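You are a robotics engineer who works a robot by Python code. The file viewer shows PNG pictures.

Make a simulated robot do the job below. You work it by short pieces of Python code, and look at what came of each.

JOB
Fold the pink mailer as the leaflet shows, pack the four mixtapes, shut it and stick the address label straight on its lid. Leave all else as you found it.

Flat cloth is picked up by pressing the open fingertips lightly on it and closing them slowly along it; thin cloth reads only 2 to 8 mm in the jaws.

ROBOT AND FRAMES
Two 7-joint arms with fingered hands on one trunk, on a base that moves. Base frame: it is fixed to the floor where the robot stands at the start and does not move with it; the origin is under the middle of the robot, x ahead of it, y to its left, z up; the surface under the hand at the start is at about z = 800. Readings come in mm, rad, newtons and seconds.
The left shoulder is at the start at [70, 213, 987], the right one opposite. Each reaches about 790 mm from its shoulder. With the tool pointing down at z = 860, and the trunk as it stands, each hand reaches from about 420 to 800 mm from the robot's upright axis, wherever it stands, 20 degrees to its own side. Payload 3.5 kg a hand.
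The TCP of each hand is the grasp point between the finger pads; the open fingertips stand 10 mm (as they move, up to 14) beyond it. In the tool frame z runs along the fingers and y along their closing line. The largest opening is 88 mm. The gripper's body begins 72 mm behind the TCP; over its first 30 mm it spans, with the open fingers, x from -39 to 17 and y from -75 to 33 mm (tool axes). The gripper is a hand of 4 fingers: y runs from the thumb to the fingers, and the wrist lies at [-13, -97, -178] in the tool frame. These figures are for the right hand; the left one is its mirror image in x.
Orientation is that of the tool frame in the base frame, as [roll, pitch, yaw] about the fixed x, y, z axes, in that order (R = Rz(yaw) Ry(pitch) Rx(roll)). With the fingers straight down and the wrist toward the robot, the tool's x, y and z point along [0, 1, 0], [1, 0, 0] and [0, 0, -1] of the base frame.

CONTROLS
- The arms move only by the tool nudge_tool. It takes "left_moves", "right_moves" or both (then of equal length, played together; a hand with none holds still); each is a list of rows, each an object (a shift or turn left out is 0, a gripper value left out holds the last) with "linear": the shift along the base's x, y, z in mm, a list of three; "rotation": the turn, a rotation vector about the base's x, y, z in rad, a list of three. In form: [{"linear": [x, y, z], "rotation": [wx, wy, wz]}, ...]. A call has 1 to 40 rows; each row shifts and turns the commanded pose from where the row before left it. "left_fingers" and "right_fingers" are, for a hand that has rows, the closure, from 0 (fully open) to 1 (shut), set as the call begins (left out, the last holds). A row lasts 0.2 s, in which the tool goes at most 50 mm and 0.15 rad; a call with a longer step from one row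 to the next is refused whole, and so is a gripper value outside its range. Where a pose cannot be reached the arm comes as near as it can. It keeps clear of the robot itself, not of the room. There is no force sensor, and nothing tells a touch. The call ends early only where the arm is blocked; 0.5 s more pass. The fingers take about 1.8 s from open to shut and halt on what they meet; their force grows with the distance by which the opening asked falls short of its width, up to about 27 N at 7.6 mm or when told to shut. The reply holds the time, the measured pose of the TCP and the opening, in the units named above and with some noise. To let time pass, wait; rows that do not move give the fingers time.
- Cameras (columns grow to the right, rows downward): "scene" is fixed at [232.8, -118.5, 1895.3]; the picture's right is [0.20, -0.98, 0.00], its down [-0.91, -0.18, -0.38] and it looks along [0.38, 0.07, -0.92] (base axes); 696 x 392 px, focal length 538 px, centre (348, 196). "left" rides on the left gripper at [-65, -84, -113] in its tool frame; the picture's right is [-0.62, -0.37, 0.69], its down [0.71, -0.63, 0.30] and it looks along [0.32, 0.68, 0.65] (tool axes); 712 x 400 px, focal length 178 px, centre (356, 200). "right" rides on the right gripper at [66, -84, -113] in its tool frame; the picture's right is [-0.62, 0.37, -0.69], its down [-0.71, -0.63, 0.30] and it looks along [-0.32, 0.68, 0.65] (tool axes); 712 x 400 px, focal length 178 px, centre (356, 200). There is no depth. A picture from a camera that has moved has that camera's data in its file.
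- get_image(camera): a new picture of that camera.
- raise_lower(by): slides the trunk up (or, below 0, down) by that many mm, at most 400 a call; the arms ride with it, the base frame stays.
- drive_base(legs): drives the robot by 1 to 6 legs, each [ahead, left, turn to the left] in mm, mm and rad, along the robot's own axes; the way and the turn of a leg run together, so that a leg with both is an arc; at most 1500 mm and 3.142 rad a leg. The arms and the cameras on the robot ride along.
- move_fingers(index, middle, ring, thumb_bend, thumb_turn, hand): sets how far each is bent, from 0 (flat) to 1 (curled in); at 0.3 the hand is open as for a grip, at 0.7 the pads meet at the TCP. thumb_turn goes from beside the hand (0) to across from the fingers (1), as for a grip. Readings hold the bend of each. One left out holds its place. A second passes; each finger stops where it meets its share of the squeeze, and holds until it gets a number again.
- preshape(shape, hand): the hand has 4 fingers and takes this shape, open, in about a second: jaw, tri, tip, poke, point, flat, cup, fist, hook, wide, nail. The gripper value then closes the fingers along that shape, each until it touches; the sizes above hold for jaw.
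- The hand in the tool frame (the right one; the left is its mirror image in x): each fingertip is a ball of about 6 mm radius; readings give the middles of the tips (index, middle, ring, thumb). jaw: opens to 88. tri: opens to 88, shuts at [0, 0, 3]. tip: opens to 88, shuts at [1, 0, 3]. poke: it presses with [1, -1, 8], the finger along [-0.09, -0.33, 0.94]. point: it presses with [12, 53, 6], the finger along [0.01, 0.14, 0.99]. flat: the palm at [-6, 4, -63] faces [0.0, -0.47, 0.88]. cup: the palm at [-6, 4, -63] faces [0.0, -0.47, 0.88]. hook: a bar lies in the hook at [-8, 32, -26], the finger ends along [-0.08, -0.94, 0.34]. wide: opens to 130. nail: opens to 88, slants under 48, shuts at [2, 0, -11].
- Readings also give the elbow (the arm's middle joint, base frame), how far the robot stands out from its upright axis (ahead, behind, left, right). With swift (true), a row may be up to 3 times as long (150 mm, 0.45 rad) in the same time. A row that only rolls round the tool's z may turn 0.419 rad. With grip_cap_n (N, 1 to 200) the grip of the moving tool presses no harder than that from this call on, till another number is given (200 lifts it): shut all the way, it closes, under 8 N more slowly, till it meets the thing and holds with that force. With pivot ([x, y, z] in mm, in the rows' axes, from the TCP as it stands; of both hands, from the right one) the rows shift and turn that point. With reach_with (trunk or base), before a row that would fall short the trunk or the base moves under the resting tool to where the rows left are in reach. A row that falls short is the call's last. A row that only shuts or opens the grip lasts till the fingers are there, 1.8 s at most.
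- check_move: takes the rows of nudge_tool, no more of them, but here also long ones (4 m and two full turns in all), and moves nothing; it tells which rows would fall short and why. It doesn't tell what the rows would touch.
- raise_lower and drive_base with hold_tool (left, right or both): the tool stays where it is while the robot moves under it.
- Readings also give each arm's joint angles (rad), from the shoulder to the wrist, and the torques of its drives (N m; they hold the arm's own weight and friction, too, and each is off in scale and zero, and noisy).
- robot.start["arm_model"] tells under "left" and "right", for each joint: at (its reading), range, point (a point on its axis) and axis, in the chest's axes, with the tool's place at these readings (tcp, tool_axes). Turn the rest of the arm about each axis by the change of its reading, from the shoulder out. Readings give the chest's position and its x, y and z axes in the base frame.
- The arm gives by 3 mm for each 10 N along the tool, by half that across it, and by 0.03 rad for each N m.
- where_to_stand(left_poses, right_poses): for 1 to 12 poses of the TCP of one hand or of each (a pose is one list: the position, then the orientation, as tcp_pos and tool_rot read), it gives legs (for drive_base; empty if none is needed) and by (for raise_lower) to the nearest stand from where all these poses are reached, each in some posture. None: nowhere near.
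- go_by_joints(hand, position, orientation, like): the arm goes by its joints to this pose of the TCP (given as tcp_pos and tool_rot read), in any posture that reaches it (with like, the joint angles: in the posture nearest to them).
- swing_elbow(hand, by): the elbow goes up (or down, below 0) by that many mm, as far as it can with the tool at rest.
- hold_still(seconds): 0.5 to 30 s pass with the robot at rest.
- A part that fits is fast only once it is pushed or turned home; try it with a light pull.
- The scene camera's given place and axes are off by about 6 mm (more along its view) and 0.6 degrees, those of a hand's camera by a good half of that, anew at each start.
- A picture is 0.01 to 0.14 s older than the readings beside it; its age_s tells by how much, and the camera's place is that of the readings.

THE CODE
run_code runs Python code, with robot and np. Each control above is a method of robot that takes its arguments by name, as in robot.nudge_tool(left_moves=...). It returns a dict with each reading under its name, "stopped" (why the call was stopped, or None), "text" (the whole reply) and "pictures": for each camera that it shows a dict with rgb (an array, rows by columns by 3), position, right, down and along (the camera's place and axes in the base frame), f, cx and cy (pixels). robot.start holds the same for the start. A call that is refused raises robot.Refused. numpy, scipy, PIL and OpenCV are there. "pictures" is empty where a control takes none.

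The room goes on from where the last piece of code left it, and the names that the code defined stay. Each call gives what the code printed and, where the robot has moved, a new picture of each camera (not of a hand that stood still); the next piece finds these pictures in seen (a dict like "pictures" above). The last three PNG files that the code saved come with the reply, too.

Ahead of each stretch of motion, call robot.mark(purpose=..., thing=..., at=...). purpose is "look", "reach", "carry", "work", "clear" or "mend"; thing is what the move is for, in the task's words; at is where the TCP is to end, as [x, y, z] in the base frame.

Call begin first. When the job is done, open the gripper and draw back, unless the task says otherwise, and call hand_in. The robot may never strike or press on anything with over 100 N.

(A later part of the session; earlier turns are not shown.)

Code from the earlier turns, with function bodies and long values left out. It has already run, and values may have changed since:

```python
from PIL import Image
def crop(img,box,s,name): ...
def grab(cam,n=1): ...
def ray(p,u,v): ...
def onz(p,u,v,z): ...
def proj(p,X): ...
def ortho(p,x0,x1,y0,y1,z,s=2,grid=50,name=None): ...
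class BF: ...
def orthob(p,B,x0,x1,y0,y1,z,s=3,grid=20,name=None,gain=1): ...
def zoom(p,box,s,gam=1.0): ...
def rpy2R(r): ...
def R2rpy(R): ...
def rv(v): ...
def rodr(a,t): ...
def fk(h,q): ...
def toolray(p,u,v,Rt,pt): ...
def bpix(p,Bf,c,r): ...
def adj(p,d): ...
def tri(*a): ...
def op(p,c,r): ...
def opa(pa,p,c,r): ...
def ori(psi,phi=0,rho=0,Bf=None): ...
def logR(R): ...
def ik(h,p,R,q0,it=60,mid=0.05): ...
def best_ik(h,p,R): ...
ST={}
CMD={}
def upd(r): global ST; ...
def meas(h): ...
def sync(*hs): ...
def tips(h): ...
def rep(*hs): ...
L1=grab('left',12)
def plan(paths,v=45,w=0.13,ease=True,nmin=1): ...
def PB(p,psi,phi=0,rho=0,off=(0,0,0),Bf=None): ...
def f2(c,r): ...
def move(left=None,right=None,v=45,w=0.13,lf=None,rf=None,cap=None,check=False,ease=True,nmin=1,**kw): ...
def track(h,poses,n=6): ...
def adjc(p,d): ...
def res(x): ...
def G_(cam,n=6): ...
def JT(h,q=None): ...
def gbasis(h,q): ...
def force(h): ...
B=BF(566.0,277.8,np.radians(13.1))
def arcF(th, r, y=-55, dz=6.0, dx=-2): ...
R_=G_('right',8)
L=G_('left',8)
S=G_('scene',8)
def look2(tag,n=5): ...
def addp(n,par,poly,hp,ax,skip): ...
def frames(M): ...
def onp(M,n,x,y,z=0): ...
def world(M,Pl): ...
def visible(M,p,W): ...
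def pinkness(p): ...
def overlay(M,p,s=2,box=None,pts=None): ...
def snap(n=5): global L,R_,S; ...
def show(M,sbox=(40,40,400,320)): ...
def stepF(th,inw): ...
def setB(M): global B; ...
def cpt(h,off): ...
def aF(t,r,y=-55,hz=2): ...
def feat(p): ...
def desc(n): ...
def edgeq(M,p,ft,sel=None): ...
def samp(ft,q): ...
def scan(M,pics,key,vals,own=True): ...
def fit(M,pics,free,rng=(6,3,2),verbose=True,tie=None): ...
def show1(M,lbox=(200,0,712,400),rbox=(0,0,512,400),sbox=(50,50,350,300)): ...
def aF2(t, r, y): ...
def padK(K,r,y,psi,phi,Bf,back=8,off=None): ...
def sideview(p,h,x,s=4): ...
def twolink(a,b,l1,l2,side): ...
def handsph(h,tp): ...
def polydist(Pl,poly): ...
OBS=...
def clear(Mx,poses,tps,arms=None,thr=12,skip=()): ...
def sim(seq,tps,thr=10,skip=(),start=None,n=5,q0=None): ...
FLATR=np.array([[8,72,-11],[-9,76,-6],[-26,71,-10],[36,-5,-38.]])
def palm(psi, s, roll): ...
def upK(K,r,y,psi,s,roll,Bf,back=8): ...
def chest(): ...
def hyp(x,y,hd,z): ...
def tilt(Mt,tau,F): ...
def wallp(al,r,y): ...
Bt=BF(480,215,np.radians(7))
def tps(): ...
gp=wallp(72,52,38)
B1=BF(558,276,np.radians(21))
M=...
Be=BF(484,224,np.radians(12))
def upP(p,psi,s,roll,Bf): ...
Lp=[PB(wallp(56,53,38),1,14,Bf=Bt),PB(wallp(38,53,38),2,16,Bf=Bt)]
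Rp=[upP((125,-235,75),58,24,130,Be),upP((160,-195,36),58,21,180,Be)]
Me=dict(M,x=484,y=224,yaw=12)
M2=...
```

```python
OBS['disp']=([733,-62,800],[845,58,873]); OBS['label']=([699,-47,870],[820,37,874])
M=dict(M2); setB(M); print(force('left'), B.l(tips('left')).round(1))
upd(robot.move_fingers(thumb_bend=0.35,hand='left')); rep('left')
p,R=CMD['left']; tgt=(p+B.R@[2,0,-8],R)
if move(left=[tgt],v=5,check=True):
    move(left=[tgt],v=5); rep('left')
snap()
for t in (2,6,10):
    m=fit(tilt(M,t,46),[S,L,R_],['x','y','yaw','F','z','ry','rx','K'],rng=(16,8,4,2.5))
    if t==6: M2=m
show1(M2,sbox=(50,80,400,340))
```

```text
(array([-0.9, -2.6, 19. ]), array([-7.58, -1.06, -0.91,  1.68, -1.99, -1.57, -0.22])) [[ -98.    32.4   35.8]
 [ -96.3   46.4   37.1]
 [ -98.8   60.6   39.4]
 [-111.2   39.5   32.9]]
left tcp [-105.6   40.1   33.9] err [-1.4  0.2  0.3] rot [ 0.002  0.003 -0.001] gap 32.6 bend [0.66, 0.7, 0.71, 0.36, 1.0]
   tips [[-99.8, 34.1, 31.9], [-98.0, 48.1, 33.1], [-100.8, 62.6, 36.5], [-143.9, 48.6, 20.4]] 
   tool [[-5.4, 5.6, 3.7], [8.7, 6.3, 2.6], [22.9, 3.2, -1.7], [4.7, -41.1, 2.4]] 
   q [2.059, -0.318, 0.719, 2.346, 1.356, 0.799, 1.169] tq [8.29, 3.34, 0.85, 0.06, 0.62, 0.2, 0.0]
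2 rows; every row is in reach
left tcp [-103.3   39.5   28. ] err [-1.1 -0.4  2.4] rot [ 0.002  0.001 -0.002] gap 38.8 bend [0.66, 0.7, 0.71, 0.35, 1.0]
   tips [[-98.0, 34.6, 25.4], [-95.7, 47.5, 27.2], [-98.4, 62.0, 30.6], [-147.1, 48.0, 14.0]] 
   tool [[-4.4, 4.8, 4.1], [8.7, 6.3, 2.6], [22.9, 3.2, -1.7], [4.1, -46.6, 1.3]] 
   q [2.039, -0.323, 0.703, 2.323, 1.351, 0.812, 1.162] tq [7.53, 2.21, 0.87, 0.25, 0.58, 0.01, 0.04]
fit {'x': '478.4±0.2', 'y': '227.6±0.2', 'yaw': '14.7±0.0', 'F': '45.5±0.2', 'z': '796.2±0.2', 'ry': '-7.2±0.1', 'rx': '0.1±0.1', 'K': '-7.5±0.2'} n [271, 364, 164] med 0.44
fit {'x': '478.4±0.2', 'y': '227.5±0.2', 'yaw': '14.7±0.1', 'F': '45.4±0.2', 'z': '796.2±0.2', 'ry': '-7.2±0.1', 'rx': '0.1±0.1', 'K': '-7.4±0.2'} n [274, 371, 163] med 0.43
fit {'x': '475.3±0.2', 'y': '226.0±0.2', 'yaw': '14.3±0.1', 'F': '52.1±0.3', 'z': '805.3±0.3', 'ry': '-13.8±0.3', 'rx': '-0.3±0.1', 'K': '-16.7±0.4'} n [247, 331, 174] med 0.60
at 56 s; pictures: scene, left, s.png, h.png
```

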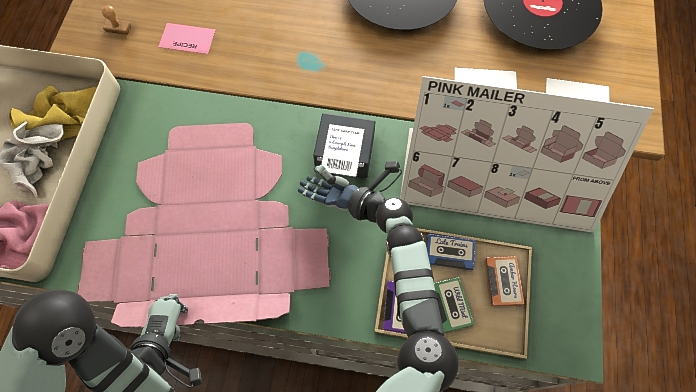

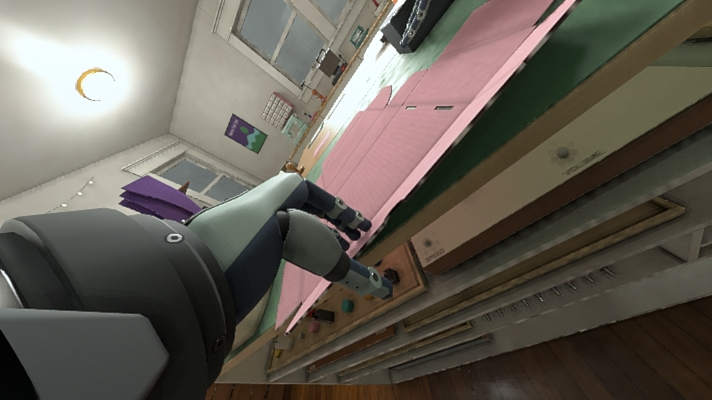

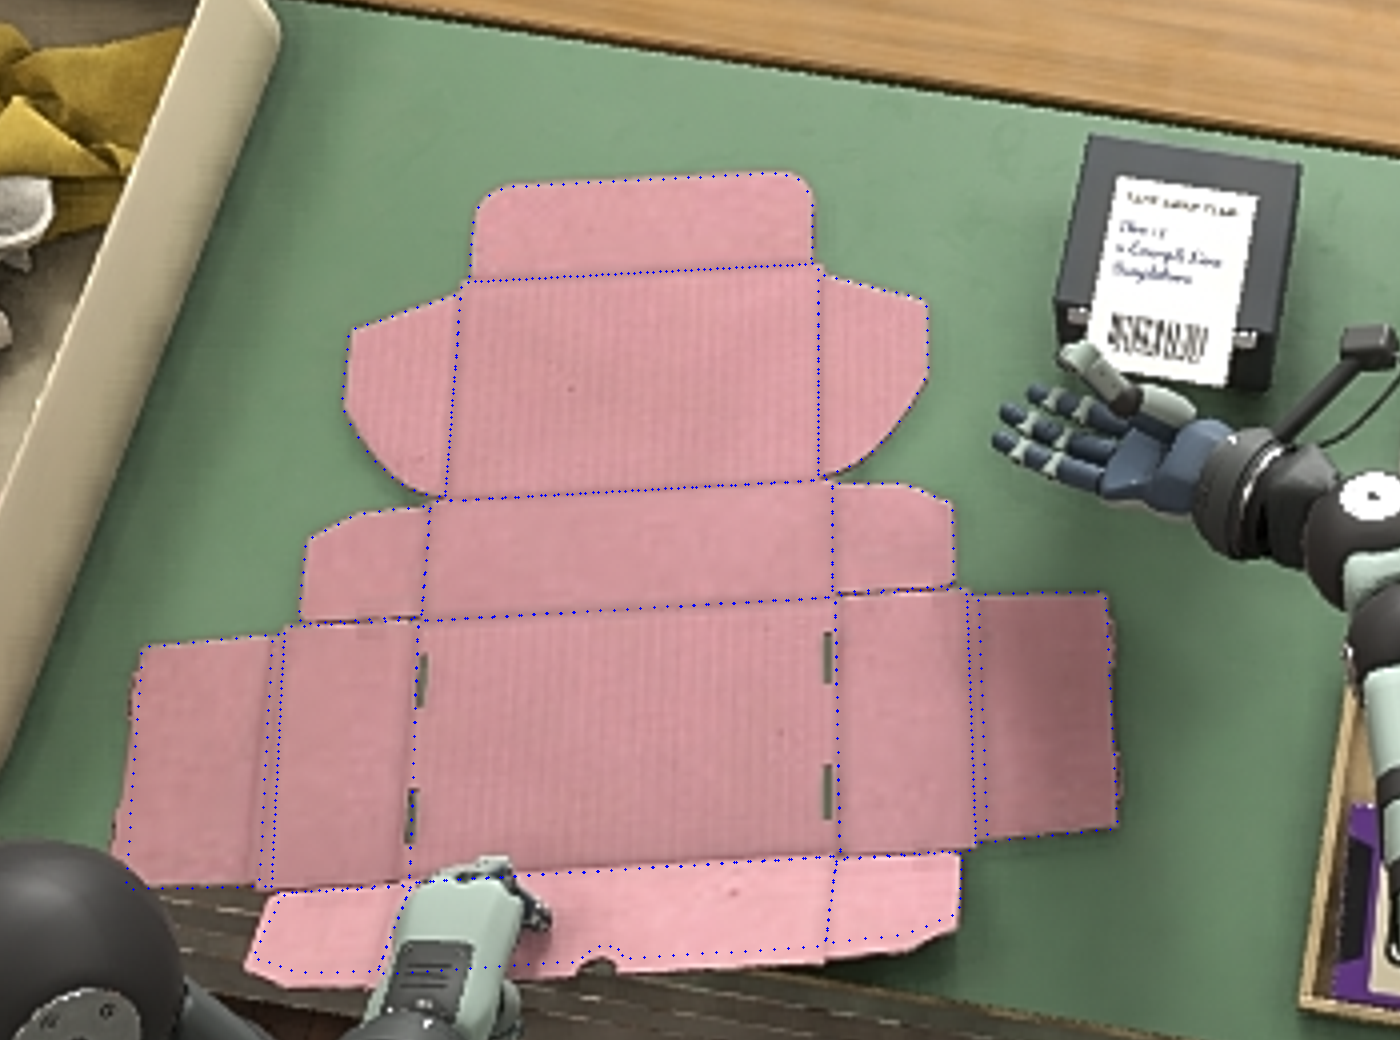

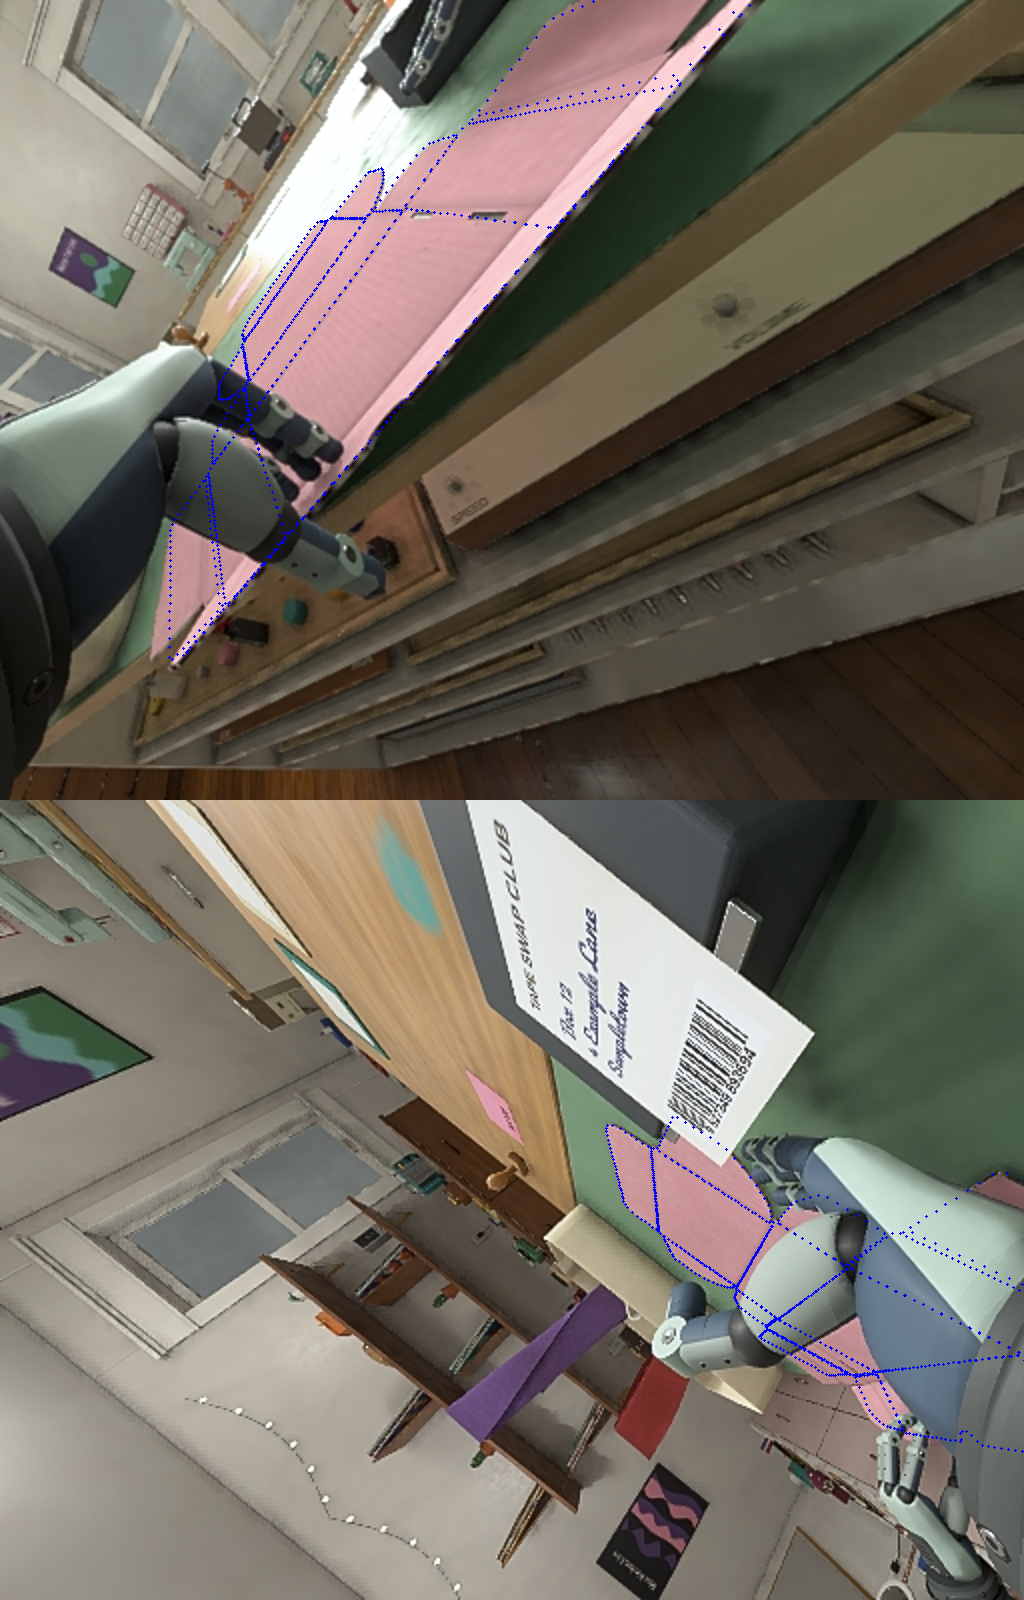

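```python
m=dict(M,x=478,y=227.3,z=803.6,ry=-1.6,K=-1.8,rx=0)
m=scan(m,[S,L,R_],'F',np.arange(15,50,1.5)); m=fit(m,[S,L,R_],['x','y','yaw','F','z','ry','K'],rng=(4,2.5,2)); M=m; setB(M)
print([B.l(onp(M,n,*p)).round(1) for n,p in (('base',(-68,0)),('base',(68,0)),('dR',(200,-160)),('tuck',(330,0)))], force('left'))
show1(M,sbox=(50,80,400,340))
```

```text
fit {'x': '477.2±0.2', 'y': '227.3±0.2', 'yaw': '14.6±0.0', 'F': '29.3±0.2', 'z': '803.9±0.2', 'ry': '-0.6±0.1', 'K': '-0.7±0.2'} n [273, 269, 175] med 0.46
[array([-68. ,  -0. ,   3.2]), array([68. ,  0. ,  4.6]), array([ 200. , -160. ,    4.4]), array([330. ,  -0. ,   4.1])] (array([-0.8, -0.7,  6.1]), array([-3.37, -0.26, -0.26,  0.43, -0.28, -0.36, -0.02]))
at 56 s; pictures: s.png, h.png
```

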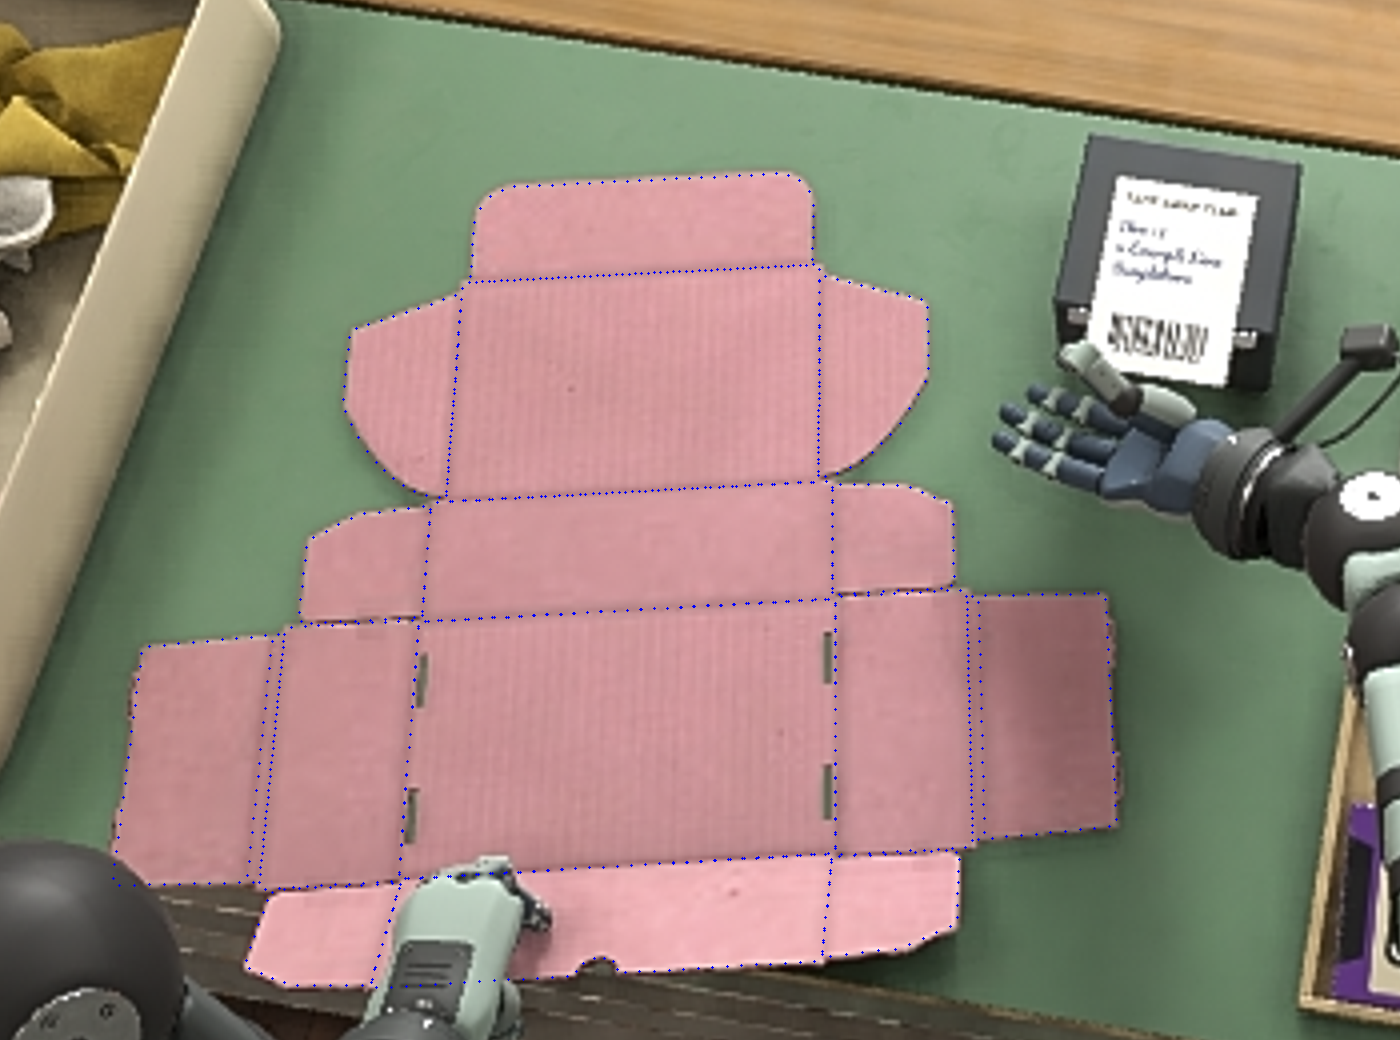

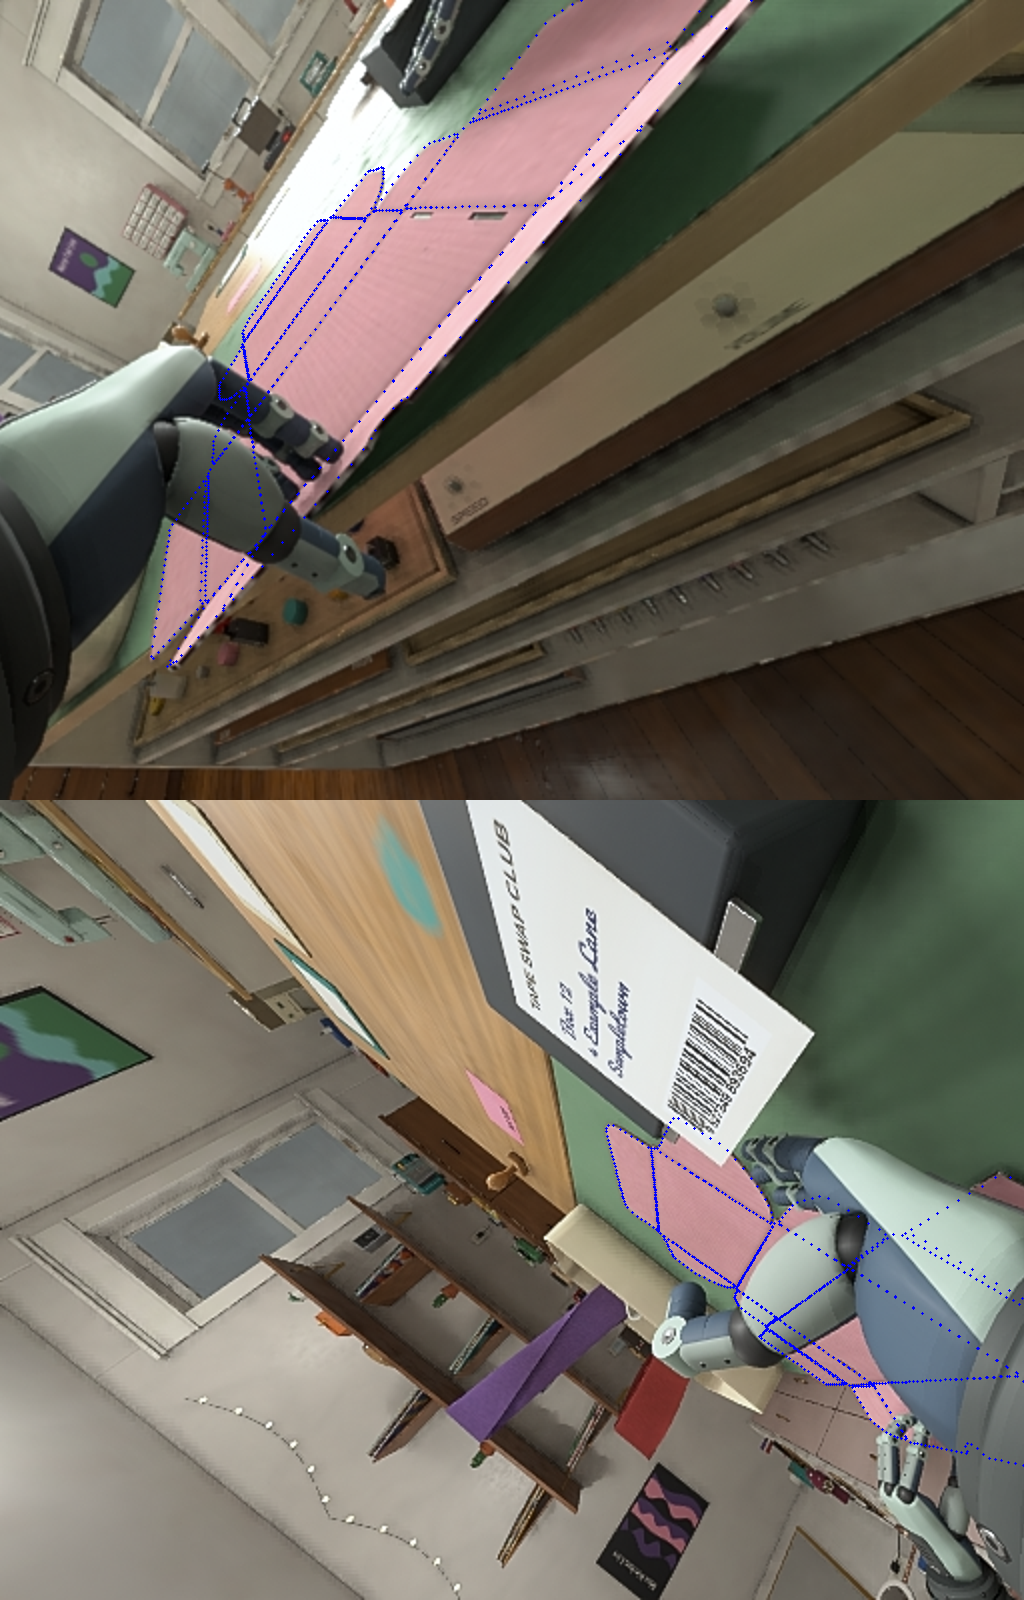

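```python
M.update(z=802,ry=0,K=0)
Lp=[PB((-96,39,42),-3,10),PB(wallp(68,52,40),-2,4)]
sim([(dict(M,F=f),{'left':l}) for f,l in zip((45,68),Lp)]+[(dict(M,z=900),{'left':PB((-80,55,118),-2,0)})],tps(),thr=6)
robot.mark(purpose='mend',thing='pink mailer: front wall, take it again to lift the blank',at=Lp[-1][0].tolist())
move(left=Lp,v=14); rep('left')
snap(); M=scan(M,[S,L,R_],'F',np.arange(25,80,1.5)); M=fit(M,[S,L,R_],['x','y','yaw','F']); setB(M); show1(M,sbox=(50,80,400,340))
```

```text
0  l m=0.13 [2.1, -0.1, 0.8, 2.3, 1.2, 0.7, 0.8] 
       {'l.idx/F': 4}
1  l m=0.23 [2.2, 0.0, 0.8, 2.2, 1.0, 0.5, 0.6] 
       {'l.idx/F': -4, 'l.rng/F': -2, 'l.mid/F': -1}
2  l m=0.25 [2.3, 0.2, 0.9, 2.3, 1.0, 0.3, 0.4] 
       {'l.thumb/F': -6, 'l.idx/F': 2, 'l.mid/F': 5}
left tcp [-90.5  38.7  50.5] err [-2.5 -1.3  1.3] rot [ 0.001 -0.001 -0.003] gap 36.7 bend [0.66, 0.7, 0.71, 0.33, 1.0]
   tips [[-85.6, 34.1, 46.7], [-83.7, 47.2, 48.4], [-86.6, 61.5, 52.4], [-135.5, 45.0, 45.3]] 
   tool [[-4.4, 4.8, 4.1], [8.7, 6.3, 2.6], [22.9, 3.2, -1.7], [4.6, -45.5, 2.0]] 
   q [2.157, 0.002, 0.838, 2.25, 1.061, 0.532, 0.613] tq [10.19, 1.86, 2.04, -0.89, 0.53, 0.59, 0.06]
fit {'x': '477.0±0.1', 'y': '229.1±0.2', 'yaw': '14.5±0.0', 'F': '52.5±0.1'} n [267, 316, 175] med 0.51
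at 57 s; pictures: scene, left, s.png, h.png
```

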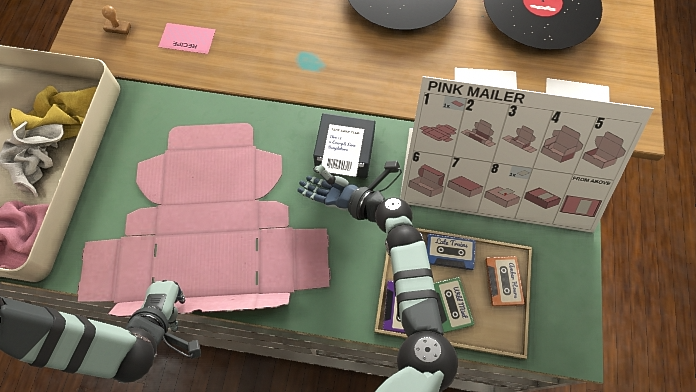

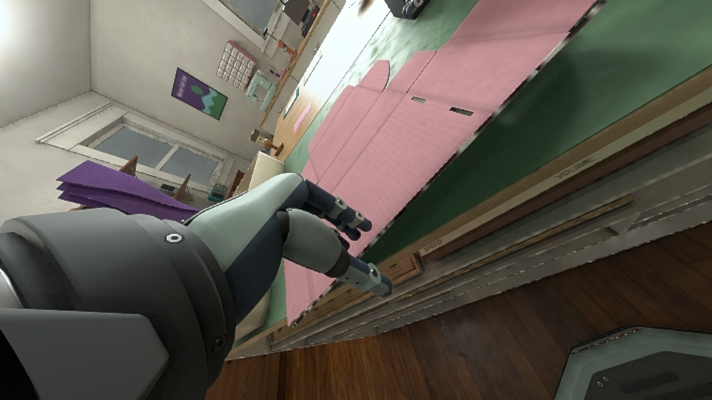

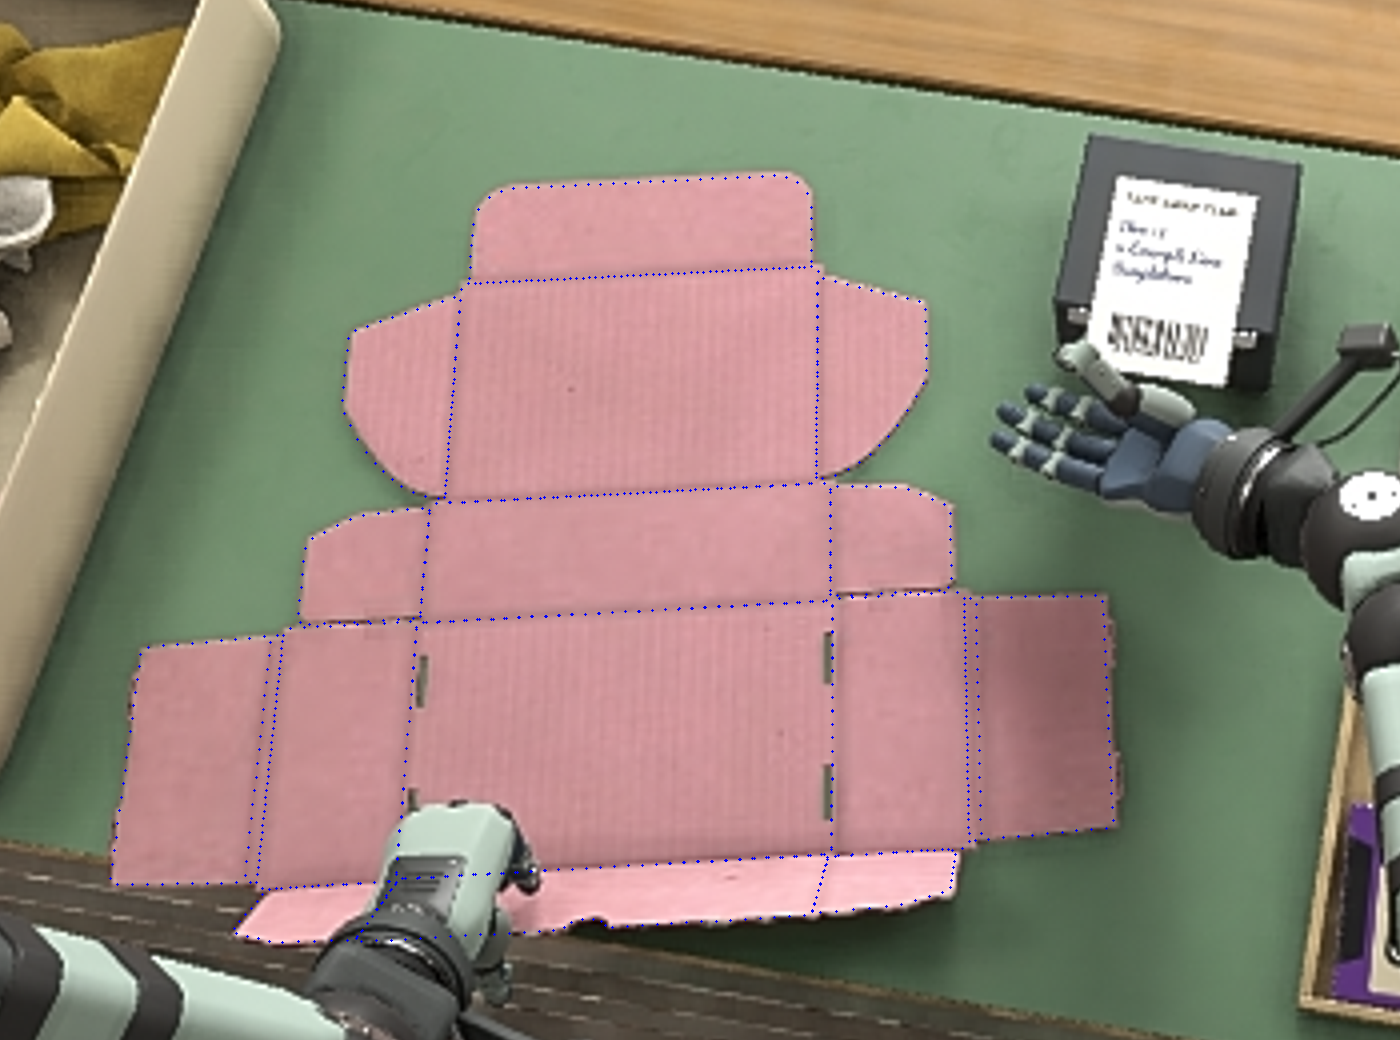

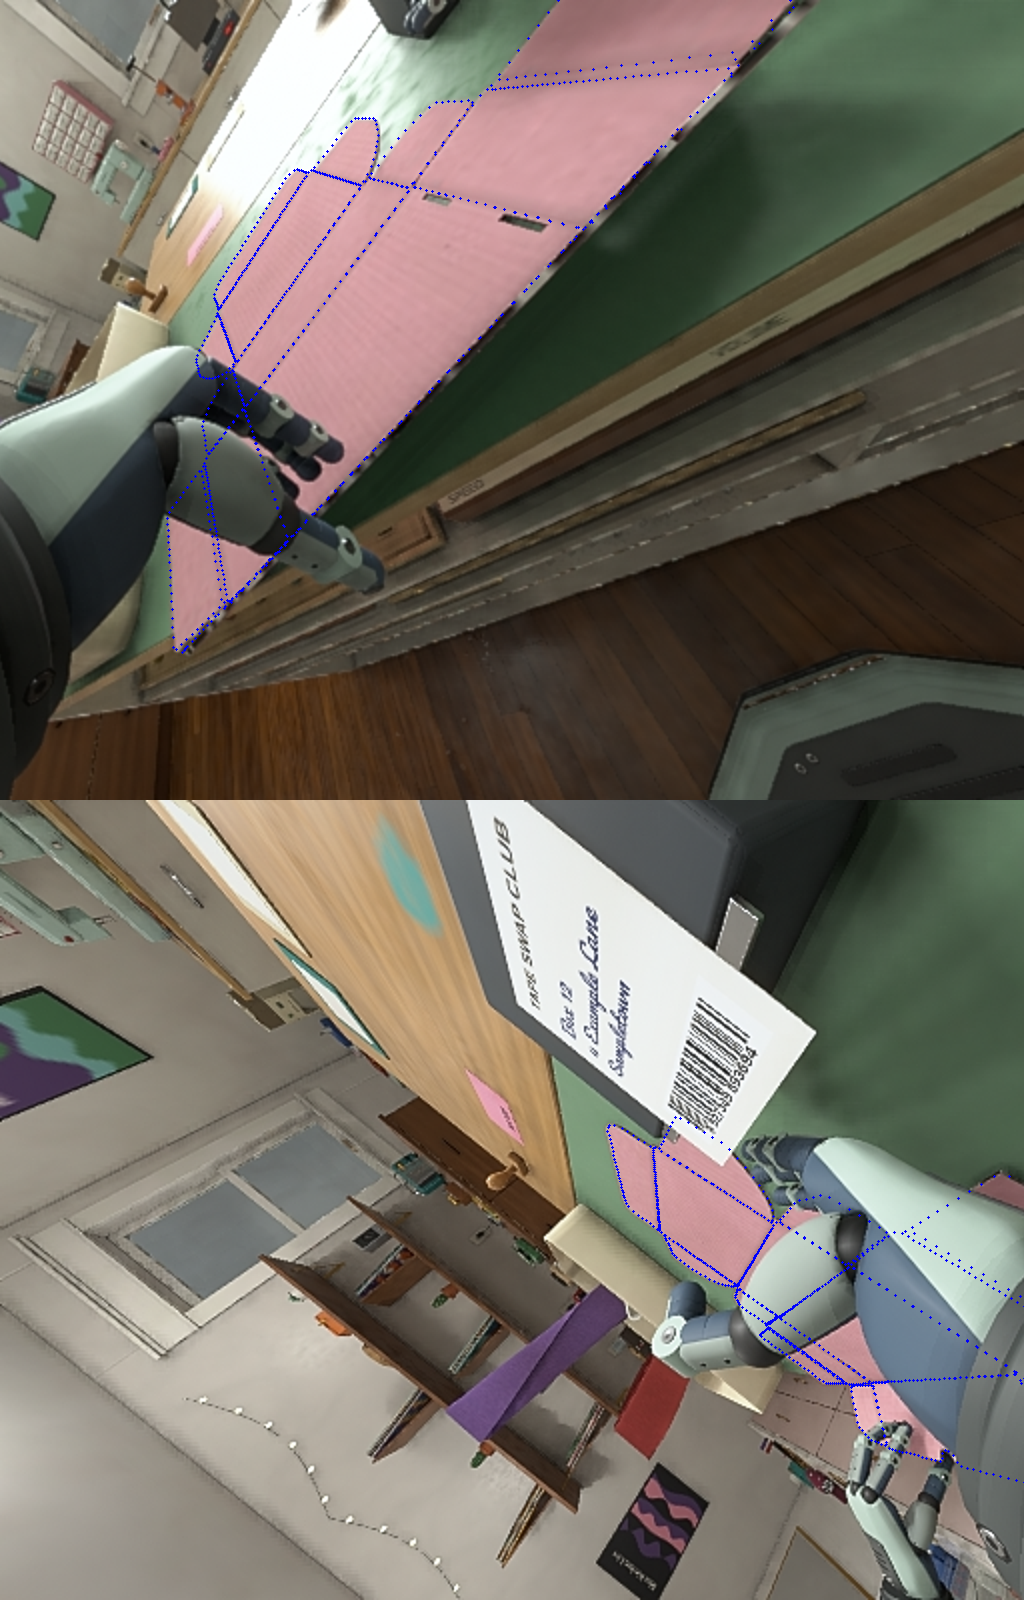

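```python
robot.mark(purpose='work',thing='pink mailer: lift its front to get under the lid',at=B.w((-84,50,122)).tolist())
move(left=[PB((-92,39,45),-2,6)],lf=1.0,cap=20,nmin=6,ease=False); rep('left')
move(left=[PB((-86,44,85),-2,4),PB((-80,48,122),-2,2)],v=14); rep('left')
snap()
def lifted(M,h):
    t=np.degrees(np.arcsin(h/400)); Bq=BF(M['x'],M['y'],np.radians(M['yaw'])); c=Bq.w((12,5,2+h*332/400-3)); return dict(M,x=c[0],y=c[1],z=c[2],ry=t+2,K=3,F=56)
m=lifted(M,72); m=fit(m,[S,L,R_],['x','y','yaw','F','z','ry','rx','K'],rng=(20,14,8,4,2.5)); M2=m
print([B.l(onp(m,n,*p)).round(1) for n,p in (('base',(-68,0)),('base',(68,0)),('dR',(182,-154)),('dR',(200,-162)),('tuck',(330,0)),('eKR',(118,-174)),('IR',(63,-254)))])
show1(M2,sbox=(50,80,400,340))
```

```text
left tcp [-94.8  38.1  46.3] err [-2.8 -0.9  1.3] rot [ 0.001  0.004 -0.001] gap 2.6 bend [0.7, 0.71, 0.71, 0.64, 1.0]
   tips [[-91.4, 32.6, 41.3], [-91.2, 47.4, 43.3], [-92.0, 61.1, 46.5], [-108.5, 39.5, 42.1]] 
   tool [[-5.4, 3.1, 5.3], [9.4, 3.0, 3.3], [23.0, 2.0, 0.0], [0.9, -14.1, 2.8]] 
   q [2.147, -0.038, 0.822, 2.274, 1.096, 0.583, 0.693] tq [9.68, 1.7, 1.72, -0.74, 0.49, 0.39, 0.04]
left tcp [-84.5  47.4 122.4] err [-4.5 -0.6  0.4] rot [ 0.002 -0.002 -0.003] gap 0.1 bend [0.71, 0.72, 0.72, 0.64, 1.0]
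   tips [[-84.4, 43.6, 120.8], [-85.1, 57.7, 120.2], [-86.0, 70.6, 122.6], [-94.1, 47.6, 121.9]] 
   tool [[-3.8, 0.2, 1.6], [10.2, -1.1, 2.2], [23.1, -2.4, -0.2], [-0.2, -9.6, 0.1]] 
   q [2.36, 0.187, 0.939, 2.288, 1.04, 0.297, 0.44] tq [9.02, 1.61, 2.12, -2.1, 0.32, 0.53, 0.02]
fit {'x': '463.0±0.1', 'y': '236.4±0.2', 'yaw': '16.5±0.1', 'F': '72.5±0.3', 'z': '859.0±0.2', 'ry': '9.9±0.1', 'rx': '0.8±0.1', 'K': '0.6±0.2'} n [347, 304, 243] med 0.57
[array([-78.7,   8.1,  70.7]), array([55.2, 13. , 47.4]), array([ 173. , -136.8,   27. ]), array([ 191. , -144.2,   24.1]), array([313.7,  22.4,   5.4]), array([ 110.5, -159.1,   37. ]), array([  59. , -241. ,   44.9])]
at 61 s; pictures: scene, left, s.png, h.png
```

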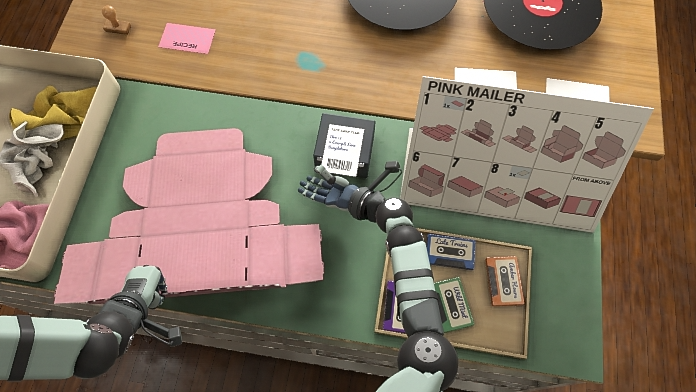

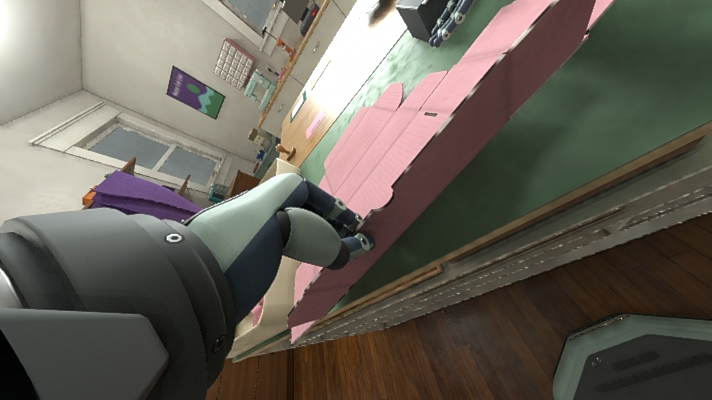

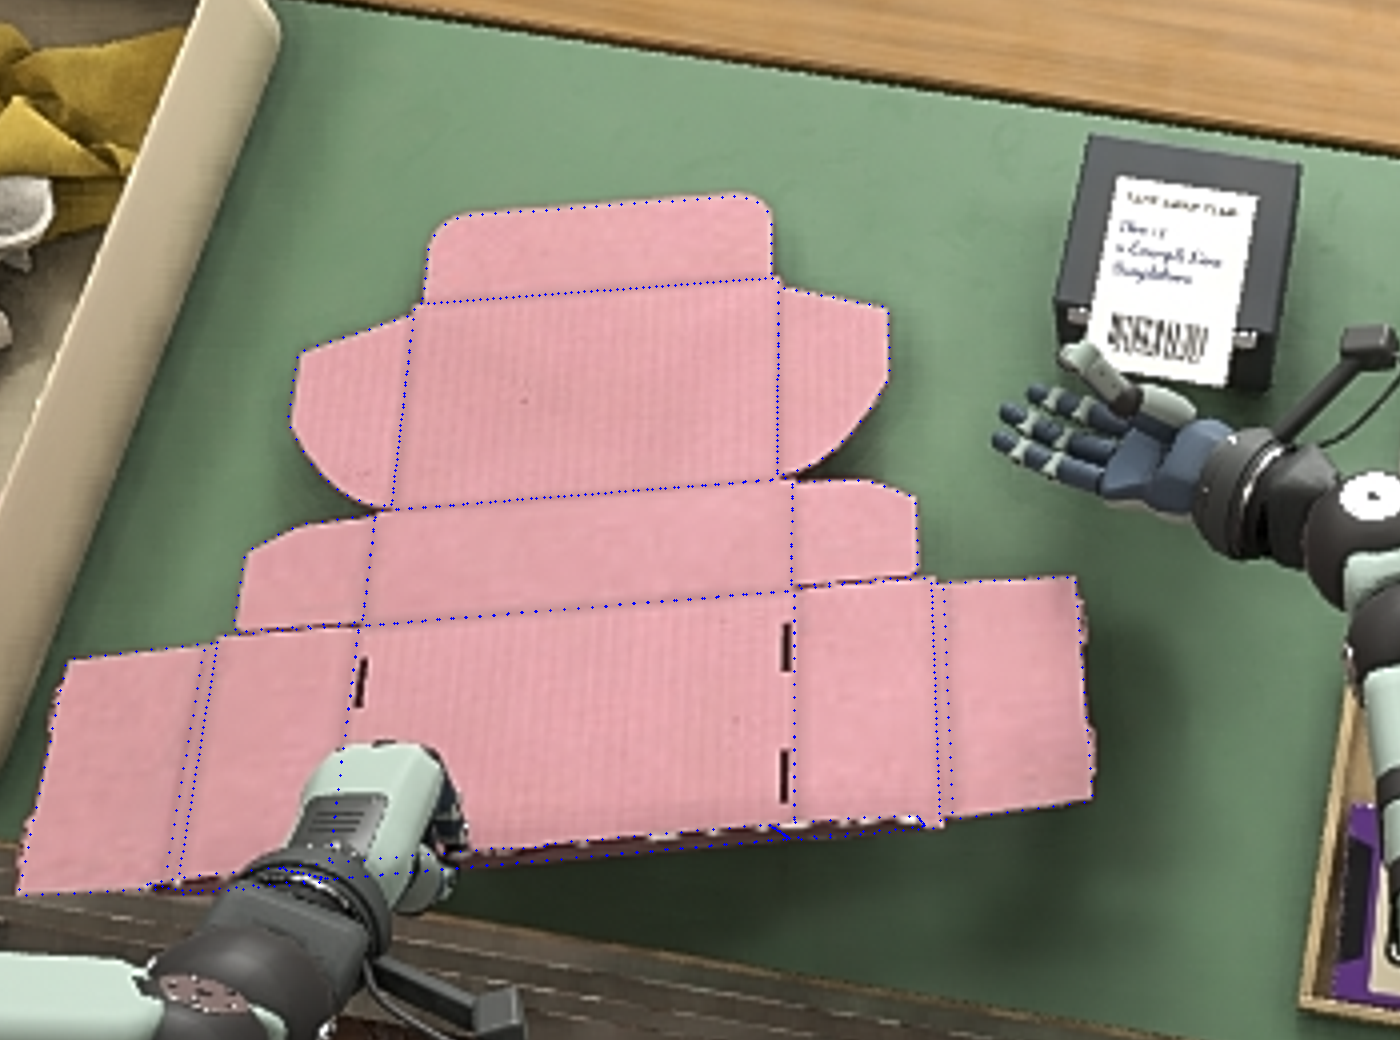

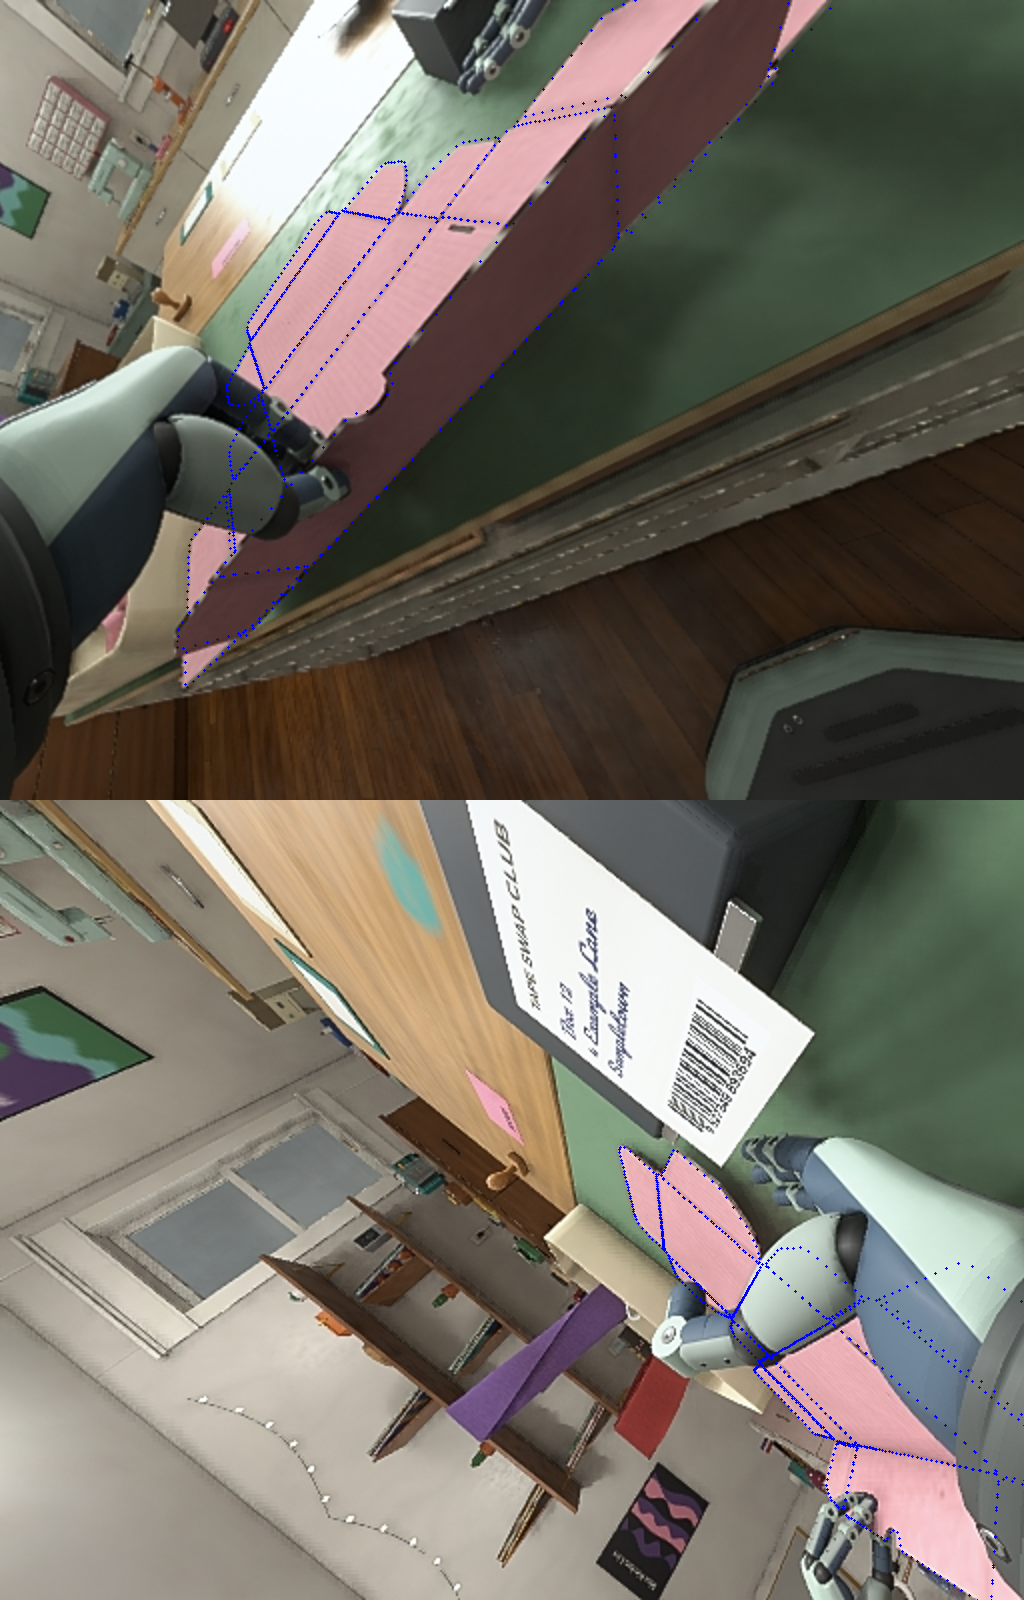

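```python
M=dict(M2)
def relift(M,dry):
    a=onp(M,'tuck',330,0); m=dict(M,ry=M['ry']+dry); b=onp(m,'tuck',330,0); m.update(x=m['x']+a[0]-b[0],y=m['y']+a[1]-b[1],z=m['z']+a[2]-b[2]); return m
Mh=relift(M,2.0)
Bf_=BF(*(onp(M,'tuck',330,0)[:2]-330*np.array([np.cos(np.radians(M['yaw'])),np.sin(np.radians(M['yaw']))])),np.radians(M['yaw'])); print(Bf_.o)
dL=onp(Mh,'F',-120,40)-onp(M,'F',-120,40); print(dL)
Rp=[upP((163,-180,13),60,17,180,Bf_),upP((178,-152,10.5),60,16,180,Bf_),upP((194,-124,10.5),60,16,180,Bf_)]
p,R=CMD['left']; Lp=[(p+dL,R)]*3
sim([(Mh,{'left':l,'right':r}) for l,r in zip(Lp,Rp)],tps(),thr=12,skip=('F',));
```

```text
[458.67148592 235.43228553 800.        ]
[ 4.16582962  1.13726325 13.88398826]
0  l m=0.25 [2.4, 0.2, 0.9, 2.3, 1.0, 0.3, 0.4] r m=0.69 [1.2, 0.6, 1.4, 0.7, -0.0, -0.9, 1.3] 
       {'r.idx/table': 8, 'r.mid/table': 8, 'r.rng/table': 10}
1  l m=0.26 [2.4, 0.2, 0.9, 2.3, 1.0, 0.3, 0.4] r m=0.58 [1.2, 0.4, 1.4, 0.6, -0.1, -0.9, 1.3] 
       {'r.idx/table': 4, 'r.mid/table': 6, 'r.rng/table': 8, 'r.idx/dR': 12}
2  l m=0.26 [2.4, 0.2, 0.9, 2.3, 1.0, 0.3, 0.4] r m=0.40 [1.2, 0.3, 1.4, 0.4, -0.1, -1.0, 1.3] 
       {'r.idx/table': 4, 'r.mid/table': 6, 'r.palm/eKR': 8, 'r.idx/dR': 8, 'r.rng/table': 8, 'r.mid/dR': 10}
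at 61 s; pictures: none, as the robot has not moved
```

```python
robot.mark(purpose='reach',thing='pink mailer: lid and back wall',at=Rp[-1][0].tolist())
if move(left=Lp,right=Rp,v=[18,14,12],check=True):
    move(left=Lp,right=Rp,v=[18,14,12]); rep()
    snap(); M=fit(Mh,[S,L,R_],['x','y','yaw','F','z','ry','rx','K'],rng=(8,4,2.5))
    T=frames(M)['dR']; print('tips in flap frame',((tips('right')-T[1])@T[0]).round(1))
    show1(M,sbox=(50,80,400,340))
```

```text
9 rows; every row is in reach
left tcp [-77.4  48.7 137.8] err [-1.7  0.7  1.9] rot [ 0.002 -0.002 -0.003] gap 0.7 bend [0.71, 0.72, 0.72, 0.64, 1.0]
   tips [[-77.3, 44.9, 136.2], [-77.0, 56.9, 135.5], [-78.9, 71.0, 138.1], [-87.0, 48.9, 137.3]] 
   tool [[-3.8, 0.2, 1.6], [8.2, 0.0, 2.3], [22.2, -2.3, -0.3], [-0.2, -9.6, 0.1]] 
   q [2.389, 0.208, 0.949, 2.269, 1.037, 0.251, 0.405] tq [9.12, 1.46, 2.17, -2.18, 0.36, 0.62, 0.04]
right tcp [ 177.  -134.1   83.9] err [-1.7 -1.5  1.3] rot [-0.003 -0.003  0.   ] gap 79.6 bend [0.09, 0.12, 0.12, 0.38, 1.0]
   tips [[192.3, -121.7, 13.4], [181.4, -108.2, 12.7], [162.5, -105.1, 14.5], [168.7, -150.7, 99.5]] 
   tool [[7.7, 71.9, -11.3], [-8.3, 75.2, -5.4], [-26.4, 71.1, -10.3], [0.5, -21.7, -10.9]] 
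   q [1.23, 0.353, 1.482, 0.522, 0.0, -0.93, 1.265] tq [17.47, 0.55, 3.52, -0.54, -1.11, -0.24, -0.11]
fit {'x': '466.8±0.2', 'y': '237.5±0.2', 'yaw': '17.2±0.1', 'F': '72.3±0.3', 'z': '868.0±0.2', 'ry': '11.8±0.1', 'rx': '0.8±0.1', 'K': '0.8±0.2'} n [350, 302, 214] med 0.58
tips in flap frame [[ 200.3 -142.1  -13.8]
 [ 190.3 -128.2  -16.6]
 [ 171.6 -124.2  -18.4]
 [ 159.3 -168.9   66.4]]
at 64 s; pictures: scene, right, left, s.png, h.png
```

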